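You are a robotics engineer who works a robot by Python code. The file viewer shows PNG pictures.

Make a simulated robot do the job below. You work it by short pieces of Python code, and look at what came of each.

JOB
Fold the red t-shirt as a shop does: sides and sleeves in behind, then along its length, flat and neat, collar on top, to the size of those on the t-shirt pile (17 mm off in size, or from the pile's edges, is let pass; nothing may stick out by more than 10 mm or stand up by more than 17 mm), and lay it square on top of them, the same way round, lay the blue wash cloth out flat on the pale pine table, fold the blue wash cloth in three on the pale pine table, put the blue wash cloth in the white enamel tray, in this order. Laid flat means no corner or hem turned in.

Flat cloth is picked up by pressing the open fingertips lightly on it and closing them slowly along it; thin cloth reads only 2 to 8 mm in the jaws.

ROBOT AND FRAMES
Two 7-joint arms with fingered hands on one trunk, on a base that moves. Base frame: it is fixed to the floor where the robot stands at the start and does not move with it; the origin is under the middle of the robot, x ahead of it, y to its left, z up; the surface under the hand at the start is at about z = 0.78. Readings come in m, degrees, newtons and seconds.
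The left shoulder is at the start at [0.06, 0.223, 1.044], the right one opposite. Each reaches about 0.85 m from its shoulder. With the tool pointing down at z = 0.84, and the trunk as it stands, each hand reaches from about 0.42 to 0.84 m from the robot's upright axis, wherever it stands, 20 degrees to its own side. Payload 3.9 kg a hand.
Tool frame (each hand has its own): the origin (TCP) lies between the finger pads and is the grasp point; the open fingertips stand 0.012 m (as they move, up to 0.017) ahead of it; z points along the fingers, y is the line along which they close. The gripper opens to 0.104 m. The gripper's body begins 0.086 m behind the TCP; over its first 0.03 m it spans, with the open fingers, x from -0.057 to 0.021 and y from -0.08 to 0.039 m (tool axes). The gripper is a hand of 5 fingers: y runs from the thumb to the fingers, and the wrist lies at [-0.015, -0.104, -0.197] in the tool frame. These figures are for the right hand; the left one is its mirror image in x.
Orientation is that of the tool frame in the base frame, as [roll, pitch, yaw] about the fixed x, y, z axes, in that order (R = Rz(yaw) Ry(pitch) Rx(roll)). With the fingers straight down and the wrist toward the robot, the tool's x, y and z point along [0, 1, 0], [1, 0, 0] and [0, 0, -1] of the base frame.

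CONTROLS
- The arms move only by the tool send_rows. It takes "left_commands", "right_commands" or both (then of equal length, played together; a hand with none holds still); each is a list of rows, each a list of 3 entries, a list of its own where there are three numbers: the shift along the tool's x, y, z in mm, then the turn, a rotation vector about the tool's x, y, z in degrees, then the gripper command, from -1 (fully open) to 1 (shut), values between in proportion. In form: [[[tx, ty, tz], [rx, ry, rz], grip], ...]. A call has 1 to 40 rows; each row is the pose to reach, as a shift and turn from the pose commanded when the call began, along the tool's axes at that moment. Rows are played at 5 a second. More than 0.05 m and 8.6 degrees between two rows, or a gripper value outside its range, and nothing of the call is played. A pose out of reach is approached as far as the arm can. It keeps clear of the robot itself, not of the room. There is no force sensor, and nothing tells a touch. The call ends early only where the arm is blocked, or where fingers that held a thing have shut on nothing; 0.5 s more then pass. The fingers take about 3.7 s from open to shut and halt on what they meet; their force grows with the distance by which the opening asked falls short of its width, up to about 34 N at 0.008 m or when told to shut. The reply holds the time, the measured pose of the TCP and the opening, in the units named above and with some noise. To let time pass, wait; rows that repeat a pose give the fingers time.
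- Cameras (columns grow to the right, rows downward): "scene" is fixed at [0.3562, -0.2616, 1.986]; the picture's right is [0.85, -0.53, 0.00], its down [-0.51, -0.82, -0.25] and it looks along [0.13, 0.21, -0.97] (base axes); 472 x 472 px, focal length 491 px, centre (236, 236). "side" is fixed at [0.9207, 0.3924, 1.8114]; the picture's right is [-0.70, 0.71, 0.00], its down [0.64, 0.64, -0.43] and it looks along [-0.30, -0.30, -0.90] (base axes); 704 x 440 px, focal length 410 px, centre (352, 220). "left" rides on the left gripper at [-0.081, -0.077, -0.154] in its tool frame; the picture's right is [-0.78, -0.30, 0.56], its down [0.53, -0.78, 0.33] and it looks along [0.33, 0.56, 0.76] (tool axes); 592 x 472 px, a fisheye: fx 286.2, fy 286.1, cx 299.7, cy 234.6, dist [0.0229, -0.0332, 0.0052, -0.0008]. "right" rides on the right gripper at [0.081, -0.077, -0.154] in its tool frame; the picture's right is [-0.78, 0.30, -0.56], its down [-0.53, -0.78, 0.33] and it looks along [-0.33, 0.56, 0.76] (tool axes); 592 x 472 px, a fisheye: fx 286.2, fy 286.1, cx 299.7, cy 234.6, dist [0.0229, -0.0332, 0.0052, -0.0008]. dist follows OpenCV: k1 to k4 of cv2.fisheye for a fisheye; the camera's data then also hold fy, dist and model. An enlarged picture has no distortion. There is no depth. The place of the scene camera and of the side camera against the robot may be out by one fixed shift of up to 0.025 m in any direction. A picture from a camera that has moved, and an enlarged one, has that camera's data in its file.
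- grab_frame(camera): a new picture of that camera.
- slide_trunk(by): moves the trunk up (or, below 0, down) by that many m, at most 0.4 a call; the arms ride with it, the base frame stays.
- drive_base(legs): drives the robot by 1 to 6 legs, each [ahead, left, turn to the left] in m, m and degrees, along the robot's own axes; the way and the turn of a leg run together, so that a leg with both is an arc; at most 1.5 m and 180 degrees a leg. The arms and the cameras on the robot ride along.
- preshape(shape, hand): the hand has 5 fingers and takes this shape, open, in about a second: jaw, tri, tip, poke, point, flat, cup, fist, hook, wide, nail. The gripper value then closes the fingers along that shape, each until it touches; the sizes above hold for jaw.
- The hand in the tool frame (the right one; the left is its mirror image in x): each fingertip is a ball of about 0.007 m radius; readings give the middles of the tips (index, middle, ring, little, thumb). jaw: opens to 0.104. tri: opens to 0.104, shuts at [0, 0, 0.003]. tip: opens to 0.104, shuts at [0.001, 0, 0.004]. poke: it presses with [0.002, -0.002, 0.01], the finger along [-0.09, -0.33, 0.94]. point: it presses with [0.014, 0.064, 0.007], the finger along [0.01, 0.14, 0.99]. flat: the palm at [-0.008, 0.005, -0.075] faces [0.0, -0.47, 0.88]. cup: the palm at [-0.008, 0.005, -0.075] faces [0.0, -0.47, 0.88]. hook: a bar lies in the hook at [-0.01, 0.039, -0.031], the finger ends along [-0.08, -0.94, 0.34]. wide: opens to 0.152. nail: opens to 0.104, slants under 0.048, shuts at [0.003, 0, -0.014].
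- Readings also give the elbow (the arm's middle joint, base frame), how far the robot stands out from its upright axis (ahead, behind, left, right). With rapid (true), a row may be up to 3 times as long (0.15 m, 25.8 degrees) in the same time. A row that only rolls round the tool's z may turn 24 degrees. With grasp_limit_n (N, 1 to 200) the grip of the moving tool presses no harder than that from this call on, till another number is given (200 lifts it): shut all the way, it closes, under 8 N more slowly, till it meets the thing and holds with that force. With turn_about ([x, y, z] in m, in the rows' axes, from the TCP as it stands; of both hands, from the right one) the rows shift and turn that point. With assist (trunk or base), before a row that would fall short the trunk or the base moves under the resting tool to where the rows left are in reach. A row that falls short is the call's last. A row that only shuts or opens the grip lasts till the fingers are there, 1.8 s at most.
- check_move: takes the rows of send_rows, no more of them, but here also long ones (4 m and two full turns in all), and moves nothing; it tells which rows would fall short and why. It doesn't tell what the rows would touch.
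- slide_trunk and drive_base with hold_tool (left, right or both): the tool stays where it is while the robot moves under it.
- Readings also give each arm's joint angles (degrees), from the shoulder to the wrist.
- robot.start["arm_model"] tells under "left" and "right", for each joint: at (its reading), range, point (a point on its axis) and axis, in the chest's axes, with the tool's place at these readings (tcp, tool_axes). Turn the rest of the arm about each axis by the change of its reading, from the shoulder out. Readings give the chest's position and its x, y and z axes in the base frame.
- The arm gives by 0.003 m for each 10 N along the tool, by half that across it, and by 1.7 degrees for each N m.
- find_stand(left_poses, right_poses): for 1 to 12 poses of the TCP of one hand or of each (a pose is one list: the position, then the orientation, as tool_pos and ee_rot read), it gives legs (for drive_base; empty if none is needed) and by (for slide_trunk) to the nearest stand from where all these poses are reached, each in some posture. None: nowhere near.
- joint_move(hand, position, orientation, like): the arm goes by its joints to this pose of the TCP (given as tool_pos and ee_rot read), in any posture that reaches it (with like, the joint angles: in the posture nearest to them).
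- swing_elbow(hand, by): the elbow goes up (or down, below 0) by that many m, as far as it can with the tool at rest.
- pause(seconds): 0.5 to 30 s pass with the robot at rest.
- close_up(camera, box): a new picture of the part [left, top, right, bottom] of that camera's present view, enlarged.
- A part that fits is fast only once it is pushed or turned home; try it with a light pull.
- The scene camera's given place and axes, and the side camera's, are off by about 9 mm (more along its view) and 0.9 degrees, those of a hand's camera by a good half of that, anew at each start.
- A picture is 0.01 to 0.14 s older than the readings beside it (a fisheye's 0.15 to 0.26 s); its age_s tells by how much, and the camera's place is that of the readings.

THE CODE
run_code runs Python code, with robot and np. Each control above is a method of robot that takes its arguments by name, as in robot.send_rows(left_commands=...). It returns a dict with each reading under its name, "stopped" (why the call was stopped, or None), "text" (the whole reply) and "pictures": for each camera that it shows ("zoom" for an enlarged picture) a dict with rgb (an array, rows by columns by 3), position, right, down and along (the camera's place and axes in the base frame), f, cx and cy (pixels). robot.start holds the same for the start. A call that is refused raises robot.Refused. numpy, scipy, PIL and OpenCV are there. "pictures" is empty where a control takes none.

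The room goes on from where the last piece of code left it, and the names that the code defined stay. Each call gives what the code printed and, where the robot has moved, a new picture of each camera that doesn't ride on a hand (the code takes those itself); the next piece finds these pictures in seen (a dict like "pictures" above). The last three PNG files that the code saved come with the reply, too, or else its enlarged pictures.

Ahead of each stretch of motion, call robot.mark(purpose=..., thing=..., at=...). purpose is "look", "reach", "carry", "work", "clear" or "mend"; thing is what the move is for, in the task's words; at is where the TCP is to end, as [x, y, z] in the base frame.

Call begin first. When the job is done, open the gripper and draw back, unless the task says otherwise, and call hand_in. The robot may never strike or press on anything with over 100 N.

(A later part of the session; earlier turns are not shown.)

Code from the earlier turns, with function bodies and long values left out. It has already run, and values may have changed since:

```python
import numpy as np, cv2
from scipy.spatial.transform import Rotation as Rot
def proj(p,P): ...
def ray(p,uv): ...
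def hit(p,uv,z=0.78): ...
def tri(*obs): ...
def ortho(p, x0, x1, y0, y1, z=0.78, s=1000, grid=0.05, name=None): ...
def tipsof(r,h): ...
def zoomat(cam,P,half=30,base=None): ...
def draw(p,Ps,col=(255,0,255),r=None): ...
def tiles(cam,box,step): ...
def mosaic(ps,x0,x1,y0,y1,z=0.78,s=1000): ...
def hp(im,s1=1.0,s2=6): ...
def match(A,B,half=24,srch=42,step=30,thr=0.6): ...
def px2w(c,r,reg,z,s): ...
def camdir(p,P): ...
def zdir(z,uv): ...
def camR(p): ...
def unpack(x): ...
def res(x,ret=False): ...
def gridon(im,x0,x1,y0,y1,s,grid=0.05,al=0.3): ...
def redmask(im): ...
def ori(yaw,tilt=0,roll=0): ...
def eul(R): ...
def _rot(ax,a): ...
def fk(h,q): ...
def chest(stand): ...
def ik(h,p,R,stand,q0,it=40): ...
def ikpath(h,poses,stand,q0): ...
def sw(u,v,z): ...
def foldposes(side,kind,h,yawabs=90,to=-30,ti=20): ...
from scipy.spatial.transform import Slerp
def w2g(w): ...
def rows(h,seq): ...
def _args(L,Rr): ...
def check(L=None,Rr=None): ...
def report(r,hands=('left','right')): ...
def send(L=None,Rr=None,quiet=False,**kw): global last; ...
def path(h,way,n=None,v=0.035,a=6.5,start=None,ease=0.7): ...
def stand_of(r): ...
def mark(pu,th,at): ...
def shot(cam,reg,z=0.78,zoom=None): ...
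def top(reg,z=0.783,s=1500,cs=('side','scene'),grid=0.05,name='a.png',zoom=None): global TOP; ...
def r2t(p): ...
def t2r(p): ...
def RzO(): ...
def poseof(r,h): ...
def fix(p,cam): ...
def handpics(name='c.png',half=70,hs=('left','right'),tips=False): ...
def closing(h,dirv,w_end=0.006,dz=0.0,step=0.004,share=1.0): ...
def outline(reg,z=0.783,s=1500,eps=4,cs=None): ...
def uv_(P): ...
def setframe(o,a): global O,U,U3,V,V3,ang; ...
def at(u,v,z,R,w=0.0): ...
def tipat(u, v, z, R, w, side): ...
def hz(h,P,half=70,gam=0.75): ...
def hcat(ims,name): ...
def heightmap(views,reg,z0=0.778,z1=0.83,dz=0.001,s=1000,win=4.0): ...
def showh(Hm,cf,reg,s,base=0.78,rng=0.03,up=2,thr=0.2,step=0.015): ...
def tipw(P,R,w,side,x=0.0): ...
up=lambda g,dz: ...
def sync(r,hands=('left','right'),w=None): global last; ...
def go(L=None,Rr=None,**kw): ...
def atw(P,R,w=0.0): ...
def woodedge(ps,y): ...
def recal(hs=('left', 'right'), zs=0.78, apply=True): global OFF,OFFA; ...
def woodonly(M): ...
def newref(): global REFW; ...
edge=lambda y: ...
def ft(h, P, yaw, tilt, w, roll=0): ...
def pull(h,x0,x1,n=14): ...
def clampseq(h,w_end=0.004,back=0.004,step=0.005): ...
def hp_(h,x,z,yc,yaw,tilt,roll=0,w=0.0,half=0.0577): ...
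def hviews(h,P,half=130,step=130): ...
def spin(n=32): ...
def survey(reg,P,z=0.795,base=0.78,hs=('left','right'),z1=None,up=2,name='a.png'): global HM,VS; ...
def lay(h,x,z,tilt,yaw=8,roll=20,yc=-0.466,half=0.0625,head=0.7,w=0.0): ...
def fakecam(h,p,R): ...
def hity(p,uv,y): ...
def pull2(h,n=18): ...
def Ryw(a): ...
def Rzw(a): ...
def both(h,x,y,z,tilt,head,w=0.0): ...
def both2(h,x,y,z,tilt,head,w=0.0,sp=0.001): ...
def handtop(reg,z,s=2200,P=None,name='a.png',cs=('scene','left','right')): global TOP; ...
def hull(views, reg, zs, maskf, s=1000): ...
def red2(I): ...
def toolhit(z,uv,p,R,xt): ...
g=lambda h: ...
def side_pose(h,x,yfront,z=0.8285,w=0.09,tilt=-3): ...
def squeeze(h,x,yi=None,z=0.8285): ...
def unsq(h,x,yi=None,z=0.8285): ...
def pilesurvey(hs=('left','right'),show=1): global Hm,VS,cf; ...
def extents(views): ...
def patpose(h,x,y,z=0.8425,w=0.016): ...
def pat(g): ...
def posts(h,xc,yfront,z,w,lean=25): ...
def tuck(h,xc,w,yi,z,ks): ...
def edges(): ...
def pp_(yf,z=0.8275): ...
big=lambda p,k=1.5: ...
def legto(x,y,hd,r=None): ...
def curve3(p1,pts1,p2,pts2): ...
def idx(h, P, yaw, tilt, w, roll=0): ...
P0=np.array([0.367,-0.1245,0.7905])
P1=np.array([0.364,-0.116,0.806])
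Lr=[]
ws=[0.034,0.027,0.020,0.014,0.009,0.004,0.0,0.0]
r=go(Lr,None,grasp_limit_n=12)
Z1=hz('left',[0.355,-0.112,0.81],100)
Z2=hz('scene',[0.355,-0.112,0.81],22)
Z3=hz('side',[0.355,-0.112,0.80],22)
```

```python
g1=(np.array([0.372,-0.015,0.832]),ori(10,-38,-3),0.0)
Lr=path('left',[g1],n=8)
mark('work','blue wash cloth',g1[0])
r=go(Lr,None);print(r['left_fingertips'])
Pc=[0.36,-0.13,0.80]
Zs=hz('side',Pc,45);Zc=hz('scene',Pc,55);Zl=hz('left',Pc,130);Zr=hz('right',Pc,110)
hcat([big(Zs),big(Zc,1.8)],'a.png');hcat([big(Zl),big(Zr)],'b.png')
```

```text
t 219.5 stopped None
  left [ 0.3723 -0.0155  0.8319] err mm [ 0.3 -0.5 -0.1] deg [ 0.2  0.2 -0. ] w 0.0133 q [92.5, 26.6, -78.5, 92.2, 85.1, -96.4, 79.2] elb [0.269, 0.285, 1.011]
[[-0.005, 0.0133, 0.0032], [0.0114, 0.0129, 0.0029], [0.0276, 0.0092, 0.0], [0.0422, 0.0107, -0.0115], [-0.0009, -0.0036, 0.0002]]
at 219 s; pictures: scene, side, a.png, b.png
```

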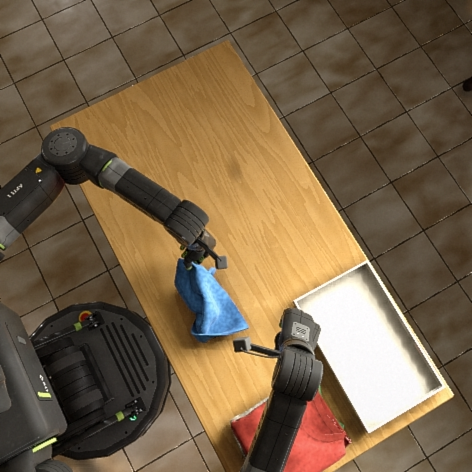

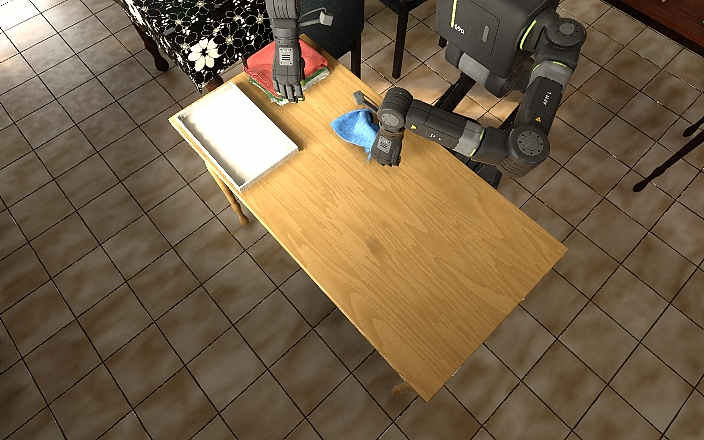

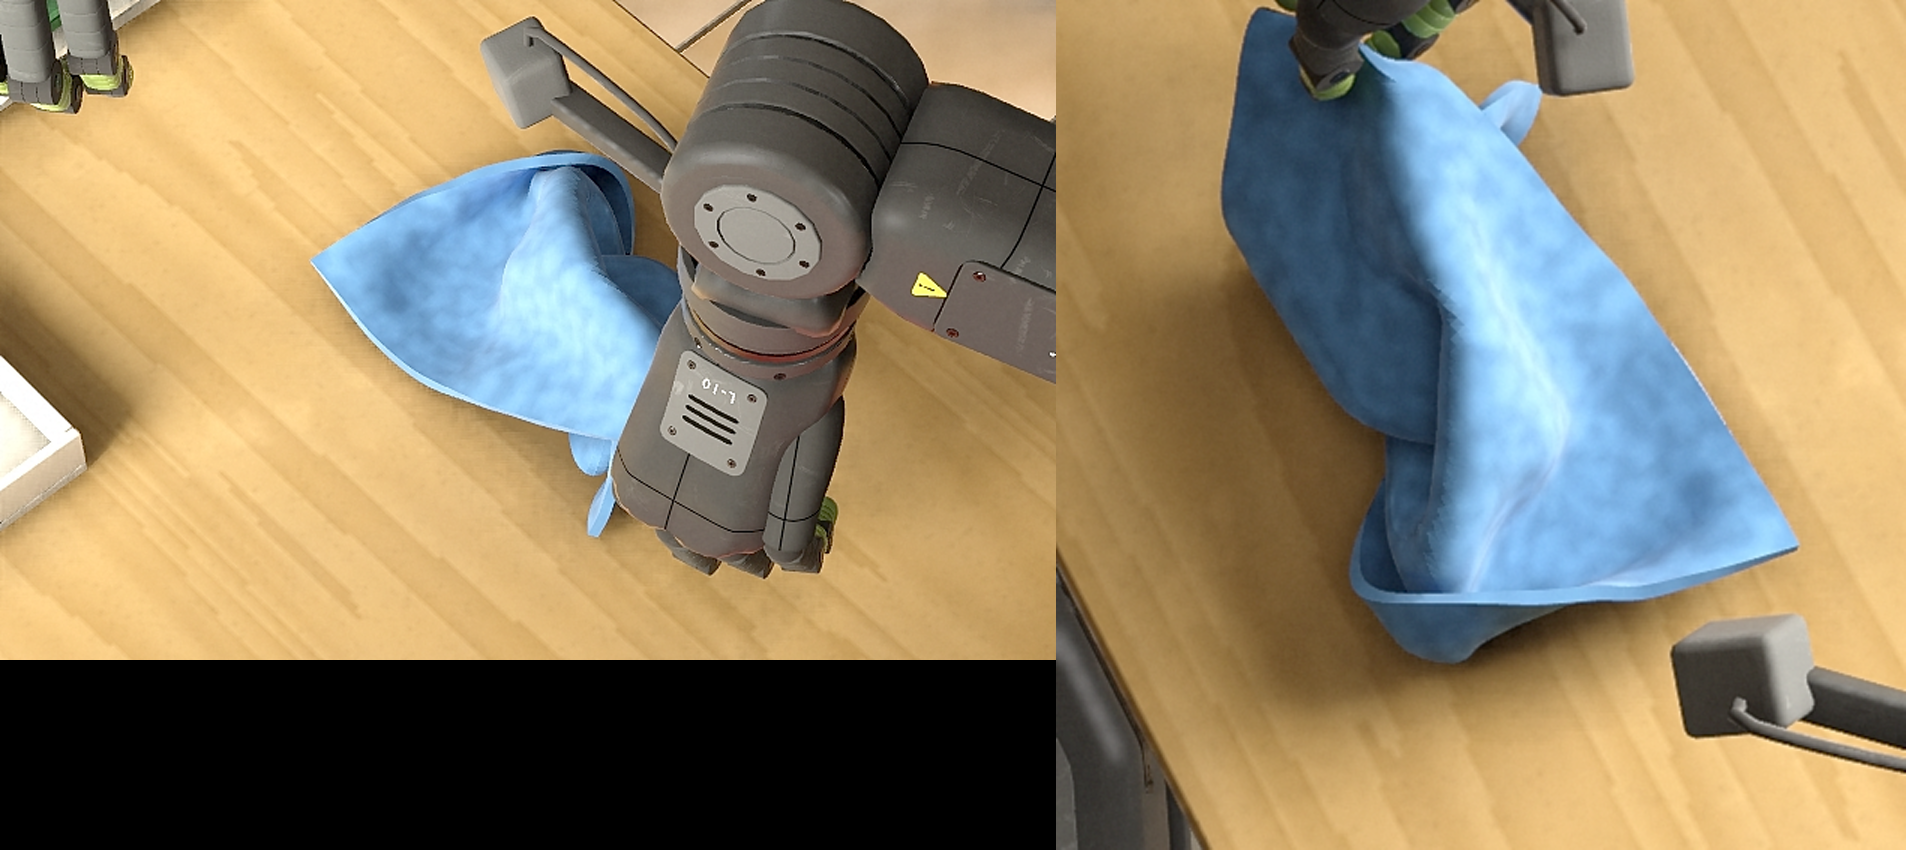

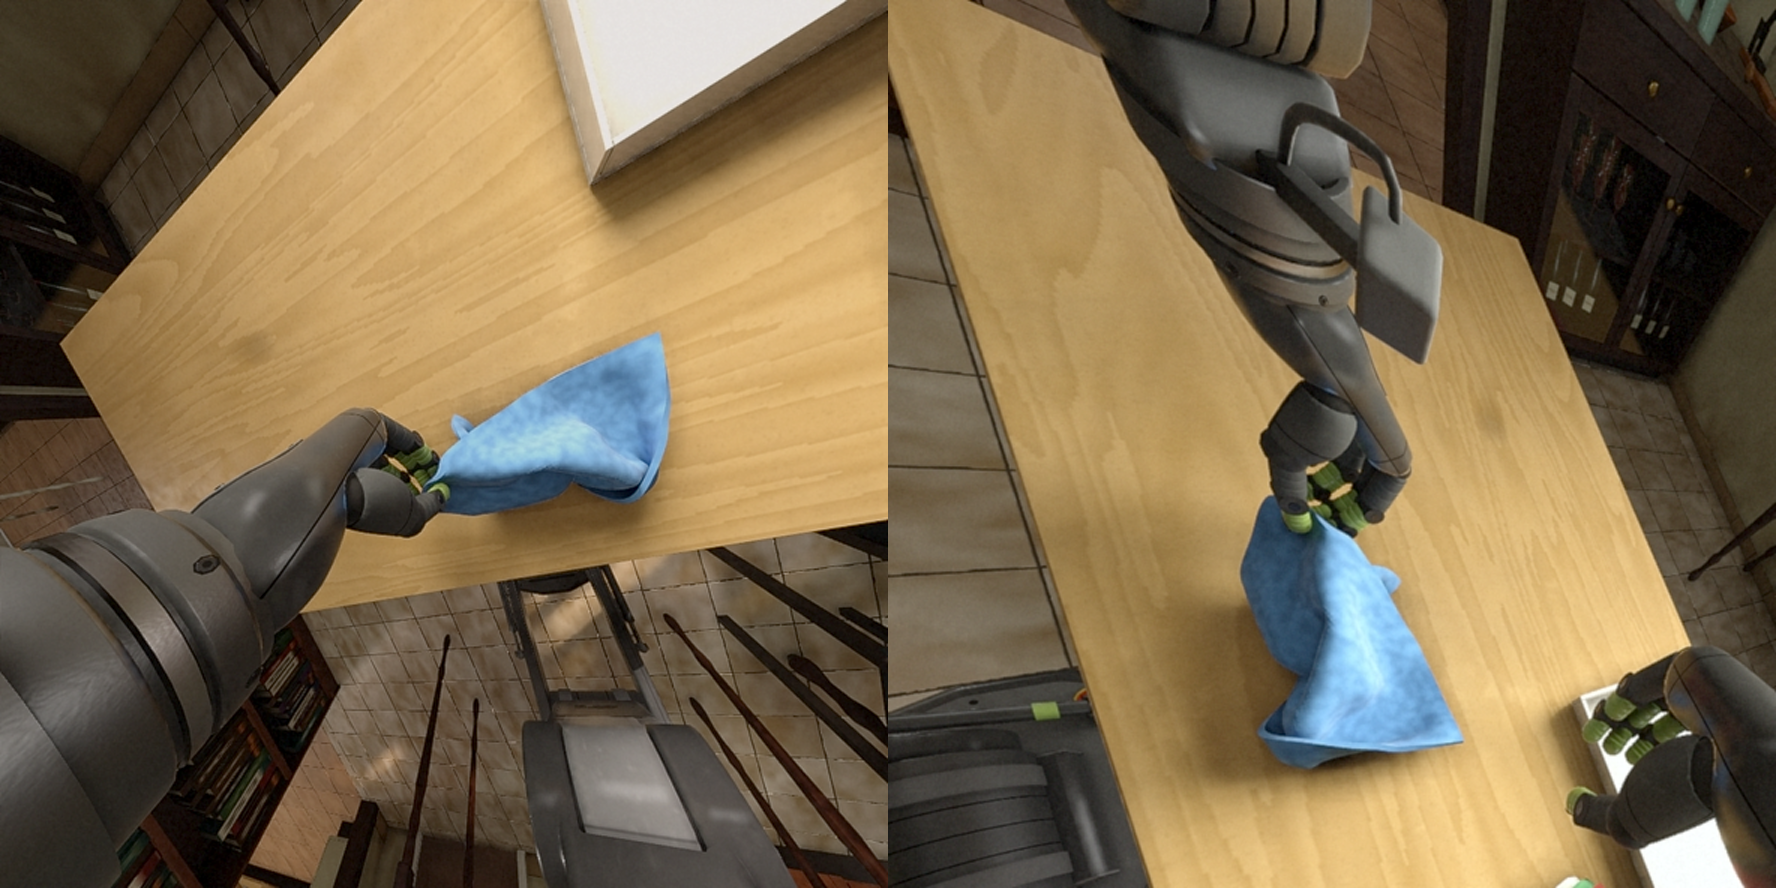

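```python
A3=tri((Zs,(312/1.5,262/1.5)),(Zc,((1798-1056)/1.8,546/1.8)),(Zl,(659/1.5,332/1.5)),(Zr,((1462-888)/1.5,742/1.5)));print(A3)
Pa=A3[0]+[-0.02,0.02,0]
Ys=hz('side',Pa,22);Yc=hz('scene',Pa,28);Yl=hz('left',Pa,50);Yr=hz('right',Pa,50)
hcat([big(Ys),big(Yc,1.8)],'a.png');hcat([big(Yl),big(Yr)],'b.png')
reg=(0.29,0.45,-0.27,-0.11)
VS2=[shot('scene',reg,0.8,100),shot('side',reg,0.8,100),hviews('left',Pa,70,100),hviews('right',Pa,70,100)]
Hm,cf=heightmap(VS2,reg,z0=0.778,z1=0.86,win=3)
hcat([showh(Hm,cf,reg,1000,base=0.78,rng=0.06,up=4),gridon(mosaic(VS2[0],*reg,z=0.805,s=4000),*reg,4000,0.02,0.15)],'c.png')
```

```text
(array([ 0.41807101, -0.21395603,  0.80106085]), [0.0008, 0.0011, 0.0009, 0.0012])
at 219 s; pictures: a.png, b.png, c.png
```

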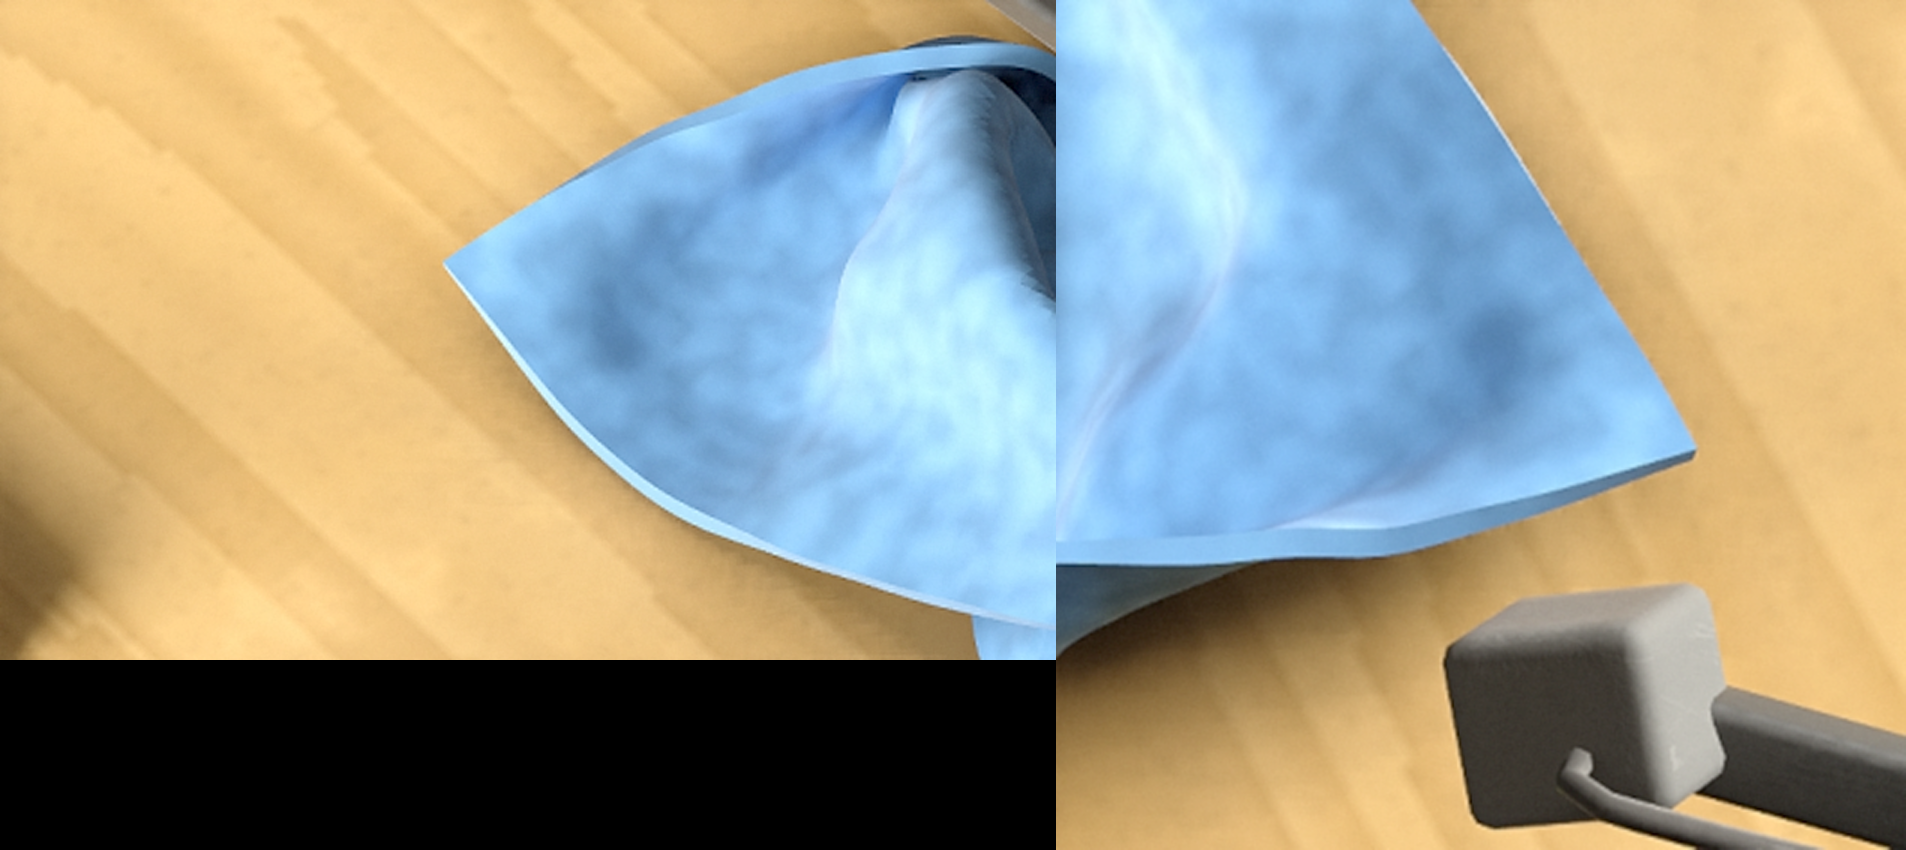

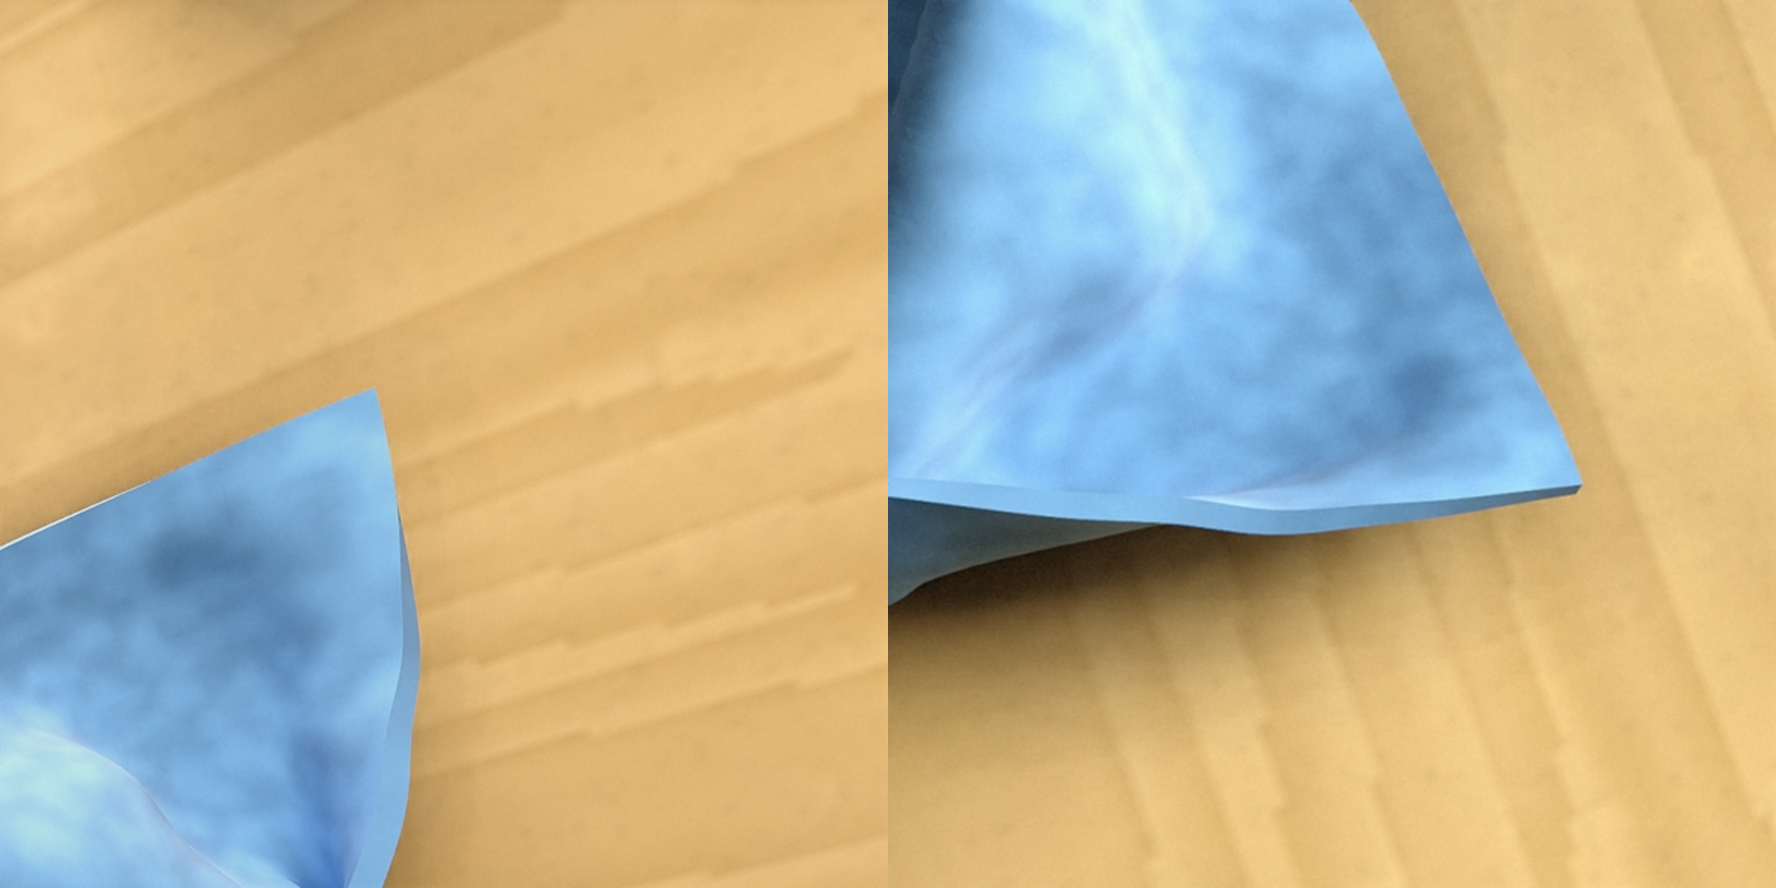

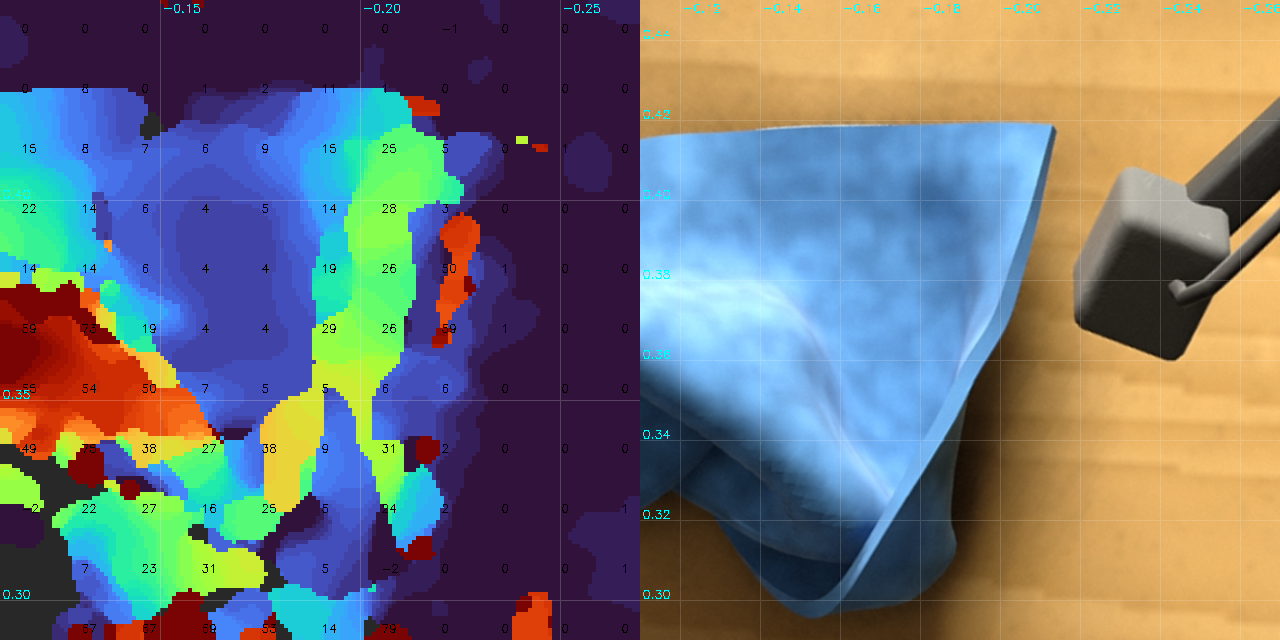

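```python
yw=-66;dv=np.array([np.cos(np.radians(yw)),np.sin(np.radians(yw)),0])
Pin=np.array([0.4085,-0.2025,0.7885])
w=0.034
way=[(np.array([0.445,-0.255,0.89]),ori(-15,-28,2),0.032),idx('right',Pin+dv*0.036+[0,0,0.022],yw,-45,w),idx('right',Pin+dv*0.024+[0,0,0.001],yw,-45,w)]
R1=path('right',way,a=7)
R2=path('right',[idx('right',Pin,yw,-45,w)],start=R1[-1],n=4)
print(len(R1),check(None,R1+R2))
st=r['robot x, y, heading']
```

```text
every row is in reach
right fingertips at the last pose, as now bent (base frame): [[0.408, -0.2, 0.79], [0.393, -0.207, 0.789], [0.378, -0.217, 0.792], [0.369, -0.232, 0.799], [0.389, -0.176, 0.821]]
19 every row is in reach
right fingertips at the last pose, as now bent (base frame): [[0.408, -0.2, 0.79], [0.393, -0.207, 0.789], [0.378, -0.217, 0.792], [0.369, -0.232, 0.799], [0.389, -0.176, 0.821]]
at 219 s; pictures: scene, side
```

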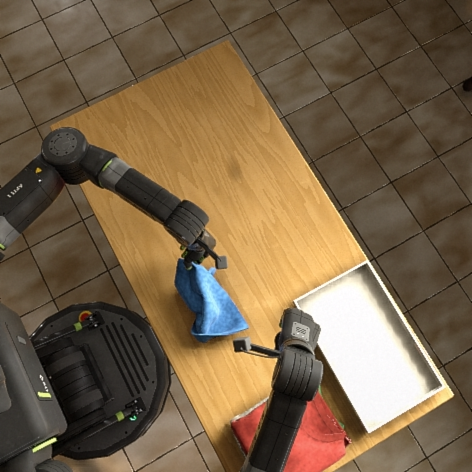

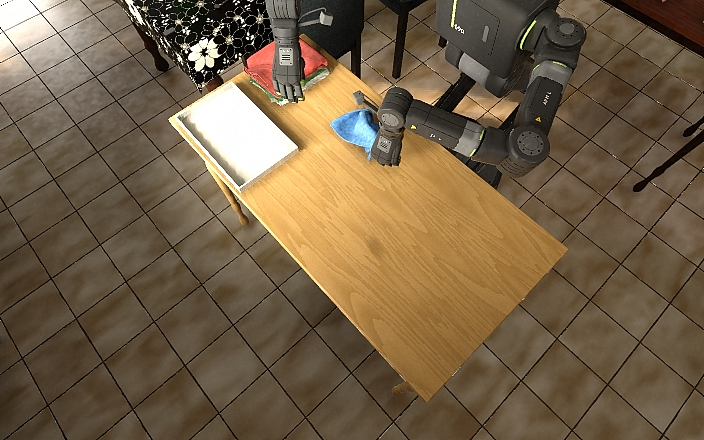

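```python
mark('reach','blue wash cloth',R2[-1][0])
r=go(None,R1+R2);print(np.round(tipsof(r,'right'),4))
Pa=np.array([0.402,-0.198,0.797])
Yl=hz('left',Pa,45);Yr=hz('right',Pa,60)
hcat([big(Yl),big(Yr)],'b.png')
```

```text
t 224.4 stopped None
  right [ 0.3971 -0.1931  0.8095] err mm [ 0.  -1.4  1.6] deg [-0.4  0.1  0.2] w 0.0331 q [87.9, 38.1, -76.1, 92.4, 87.6, -93.3, 116.4] elb [0.2, -0.474, 0.993]
[[ 0.409  -0.2026  0.7909]
 [ 0.3924 -0.21    0.7904]
 [ 0.3785 -0.2206  0.7924]
 [ 0.3694 -0.2352  0.8   ]
 [ 0.3888 -0.1754  0.8247]]
at 224 s; pictures: scene, side, b.png
```

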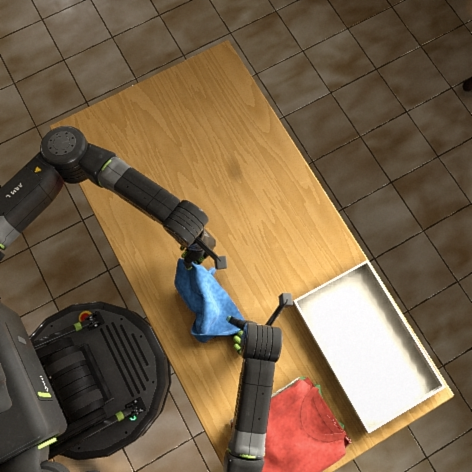

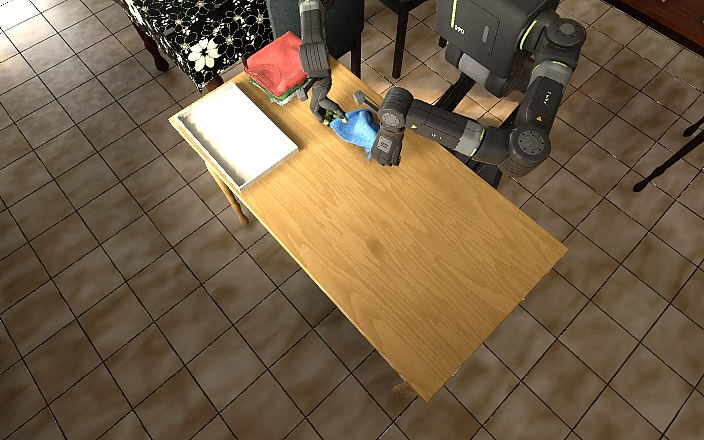

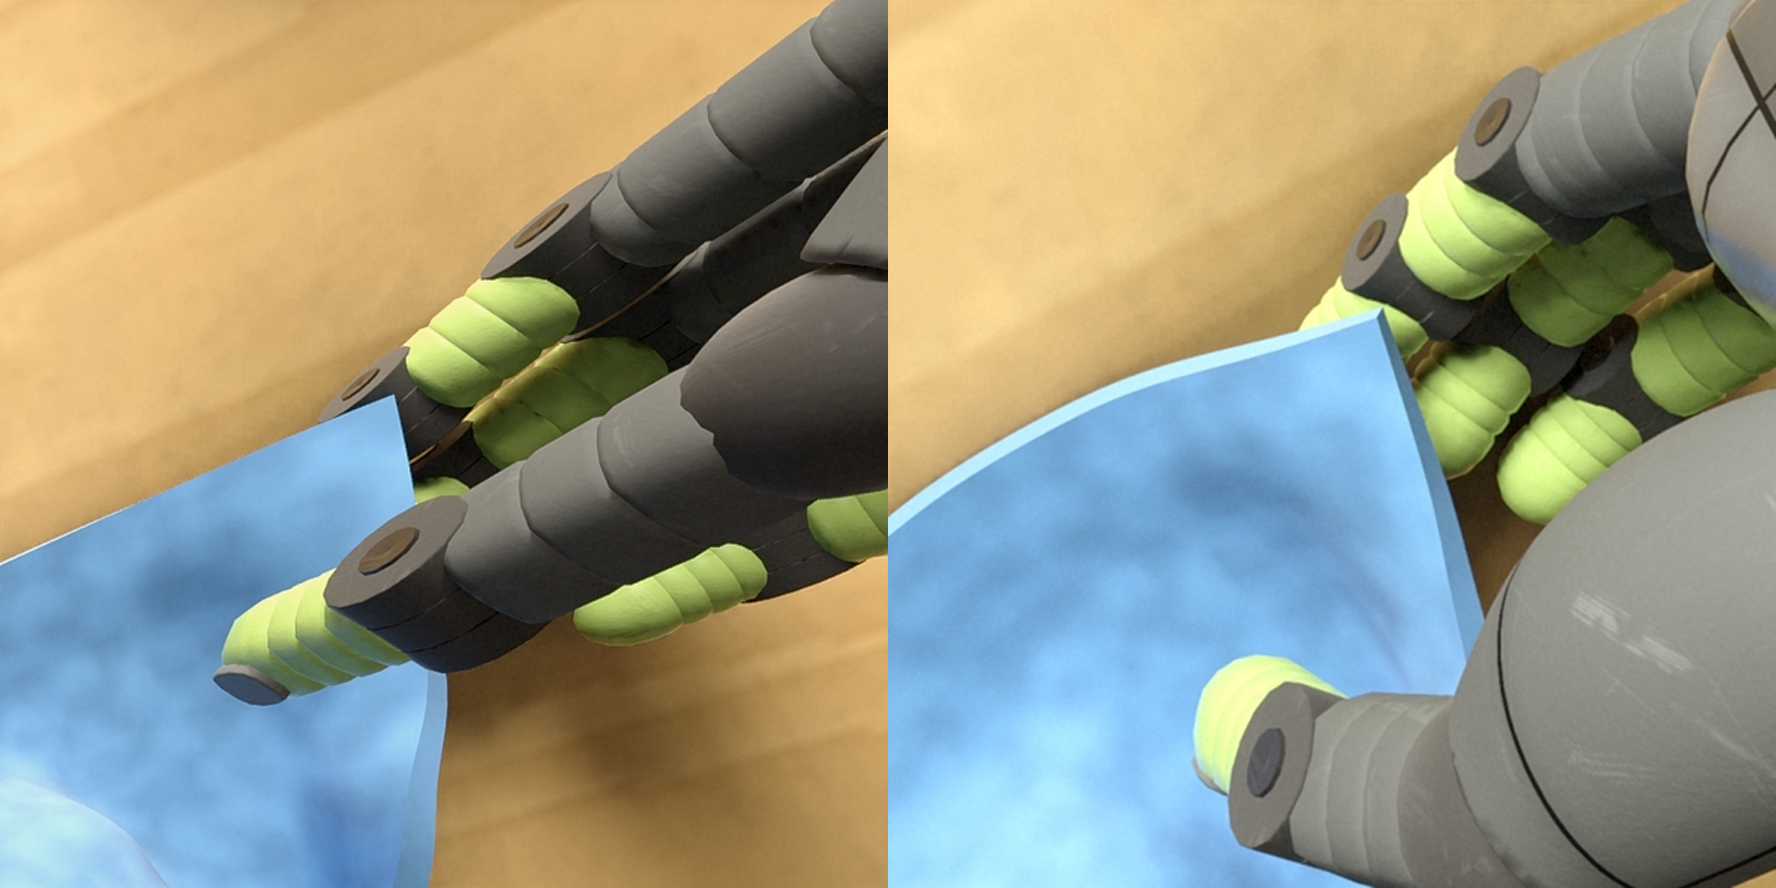

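```python
P0=Pin.copy();P1=Pin+np.array([-0.002,0.005,0.0]);Rr=[]
ws=[0.027,0.020,0.014,0.009,0.004,0.0,0.0]
for i,w in enumerate(ws):
    k=min(1,(i+1)/3);p,R,_=idx('right',P0+(P1-P0)*k,yw,-45,max(w,0.004));Rr.append((p,R,w))
mark('reach','blue wash cloth',Rr[-1][0])
r=go(None,Rr,grasp_limit_n=12);print(r['right_fingertips'])
Yl=hz('left',Pa,45);Yr=hz('right',Pa,60)
hcat([big(Yl),big(Yr)],'b.png')
```

```text
t 226.3 stopped None
  right [ 0.4001 -0.1978  0.7999] err mm [ 0.7 -1.4  2.6] deg [-0.4  0.1  0.2] w 0.0101 q [87.0, 38.2, -76.4, 91.4, 86.8, -92.6, 115.2] elb [0.198, -0.474, 0.989]
[[0.0051, 0.0094, 0.0029], [-0.0111, 0.0078, 0.0025], [-0.0281, 0.0077, 0.0011], [-0.0427, 0.0101, -0.0118], [0.001, -0.0064, 0.0006]]
at 226 s; pictures: scene, side, b.png
```

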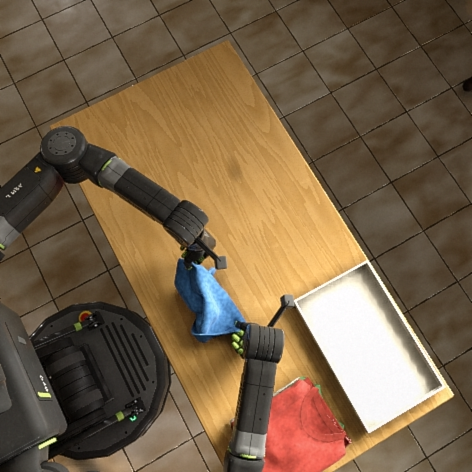

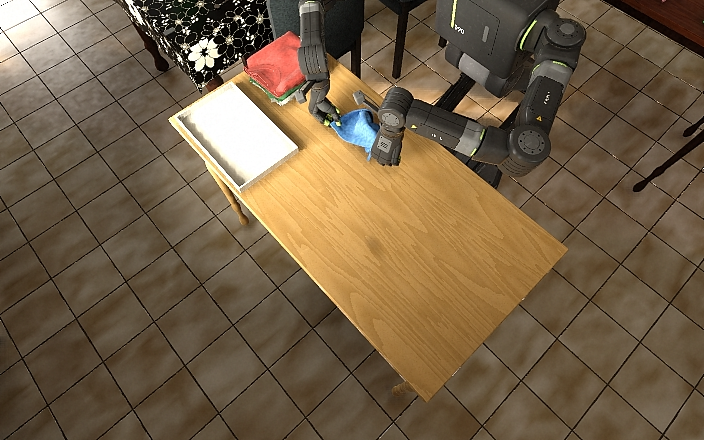

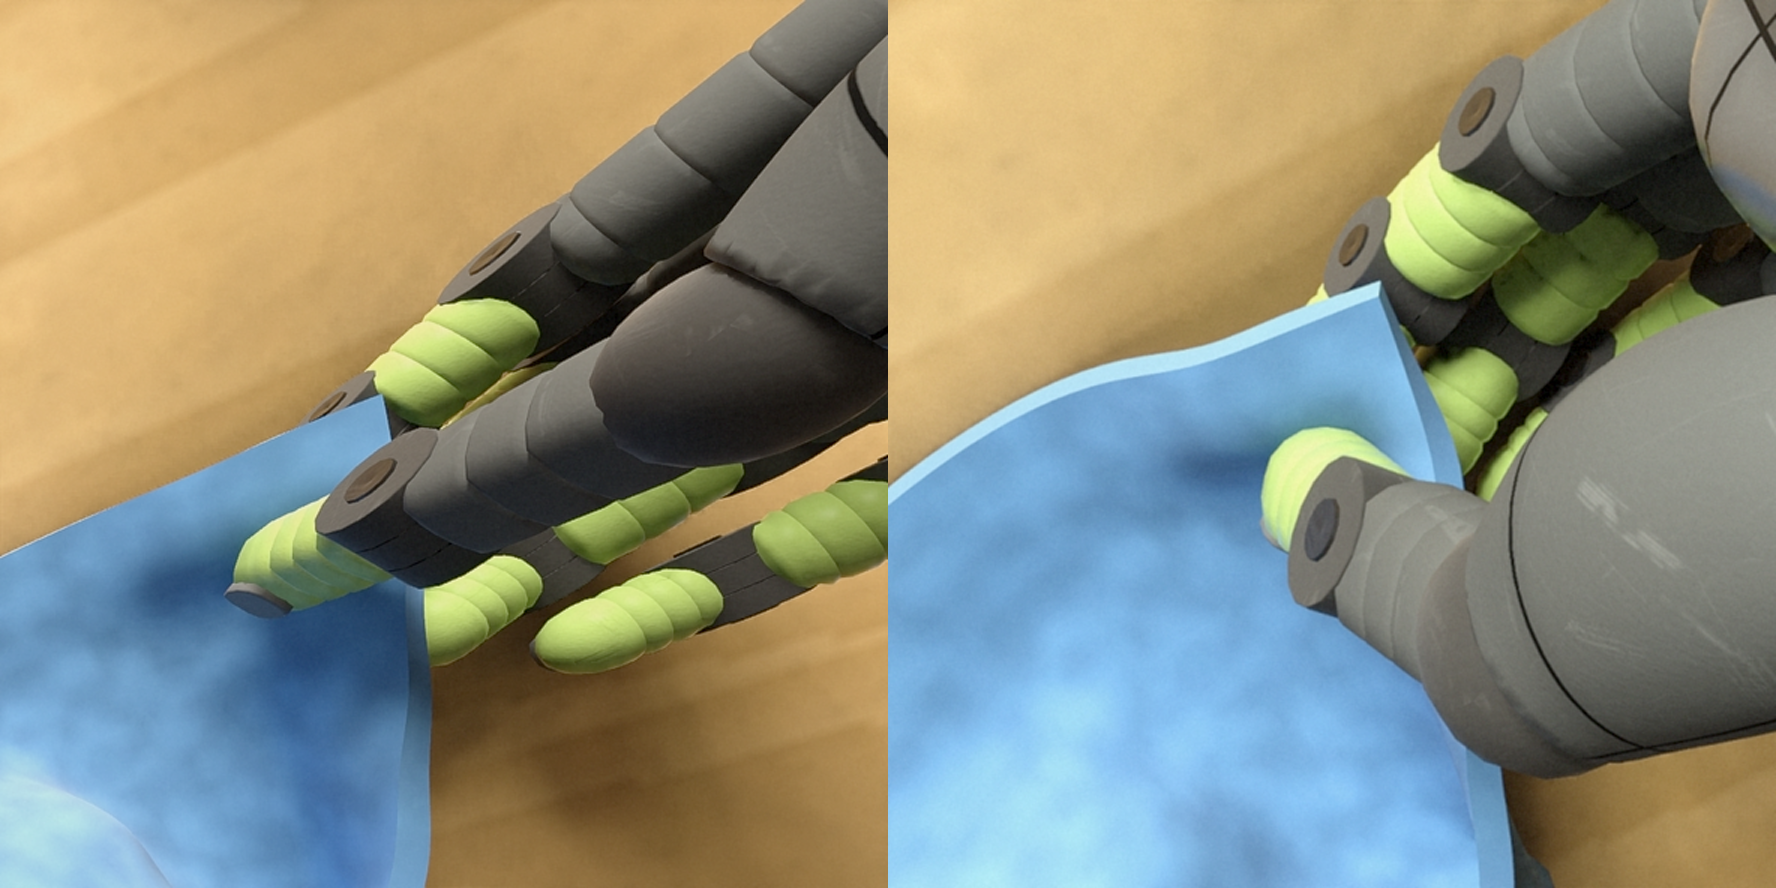

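```python
def both(wl,wr,n=None,**kw):
    n=n or max(len(path('left',wl,**kw)),len(path('right',wr,**kw)))
    return path('left',wl,n=n,**kw),path('right',wr,n=n,**kw)
def rotY(R,deg): return Rot.from_euler('y',deg,degrees=True).as_matrix()@R
gl=(np.array([0.335,0.065,1.07]),ori(-2,0,5),0.0);gr=(np.array([0.335,-0.125,1.07]),ori(-8,0,48),0.0)
def mix(a,b,k,dp=(0,0,0)): return (a[0]*(1-k)+b[0]*k+np.array(dp),Slerp([0,1],Rot.from_matrix([a[1],b[1]]))([k]).as_matrix()[0],a[2]*(1-k)+b[2]*k)
Ll,Rr=both([gl],[gr])
print(len(Ll),[round(float(np.linalg.norm(a[0]-b[0])),3) for a,b in zip(Ll,Rr)])
print(gr[1].round(2),gl[1].round(2))
print(check(Ll,Rr))
```

```text
13 [0.187, 0.187, 0.186, 0.187, 0.187, 0.187, 0.187, 0.188, 0.188, 0.189, 0.189, 0.19, 0.19]
[[ 0.09  0.99  0.1 ]
 [ 0.66 -0.14  0.74]
 [ 0.74  0.   -0.67]] [[ 0.03  1.    0.  ]
 [ 1.   -0.03  0.09]
 [ 0.09  0.   -1.  ]]
every row is in reach
left fingertips at the last pose, as now bent (base frame): [[0.348, 0.06, 1.066], [0.349, 0.076, 1.068], [0.345, 0.093, 1.072], [0.348, 0.106, 1.085], [0.331, 0.065, 1.07]]
right fingertips at the last pose, as now bent (base frame): [[0.346, -0.12, 1.072], [0.343, -0.132, 1.06], [0.341, -0.144, 1.048], [0.339, -0.163, 1.046], [0.33, -0.122, 1.07]]
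every row is in reach
left fingertips at the last pose, as now bent (base frame): [[0.348, 0.06, 1.066], [0.349, 0.076, 1.068], [0.345, 0.093, 1.072], [0.348, 0.106, 1.085], [0.331, 0.065, 1.07]]
right fingertips at the last pose, as now bent (base frame): [[0.346, -0.12, 1.072], [0.343, -0.132, 1.06], [0.341, -0.144, 1.048], [0.339, -0.163, 1.046], [0.33, -0.122, 1.07]]
at 226 s; pictures: scene, side
```

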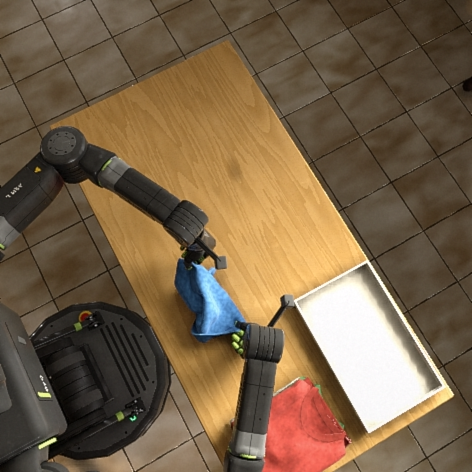

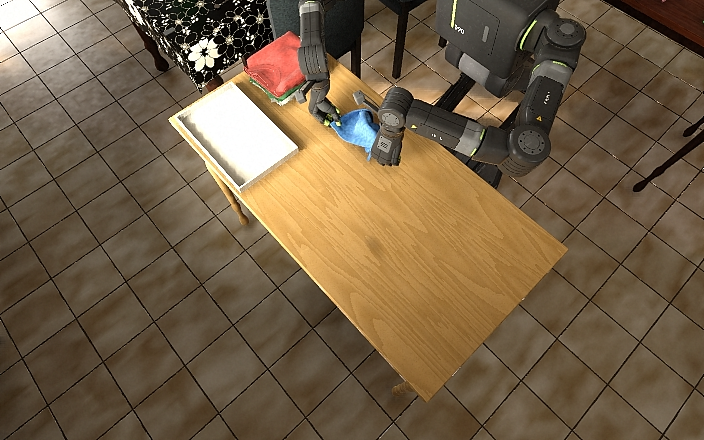

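```python
mark('work','blue wash cloth',gr[0])
r=go(Ll,Rr)
Pc=[0.335,-0.03,0.95]
Zs=hz('side',Pc,70);Zc=hz('scene',Pc,80);Zl=hz('left',Pc,170);Zr=hz('right',Pc,150)
hcat([big(Zs),big(Zc,1.4)],'a.png');hcat([big(Zl),big(Zr)],'b.png')
```

```text
t 230.1 stopped None
  left [0.3359 0.0643 1.07  ] err mm [ 0.9 -0.7 -0. ] deg [ 0.1  0.1 -0.2] w 0.0129 q [130.4, 40.1, -79.2, 117.4, 87.5, -102.3, 73.8] elb [0.198, 0.356, 1.182]
  right [ 0.3357 -0.1262  1.0692] err mm [ 0.7 -1.2 -0.8] deg [ 0.1 -0.   0.2] w 0.007 q [100.1, 51.5, -56.8, 130.1, 74.3, -71.0, 103.7] elb [0.1489, -0.531, 1.057]
at 231 s; pictures: scene, side, a.png, b.png
```

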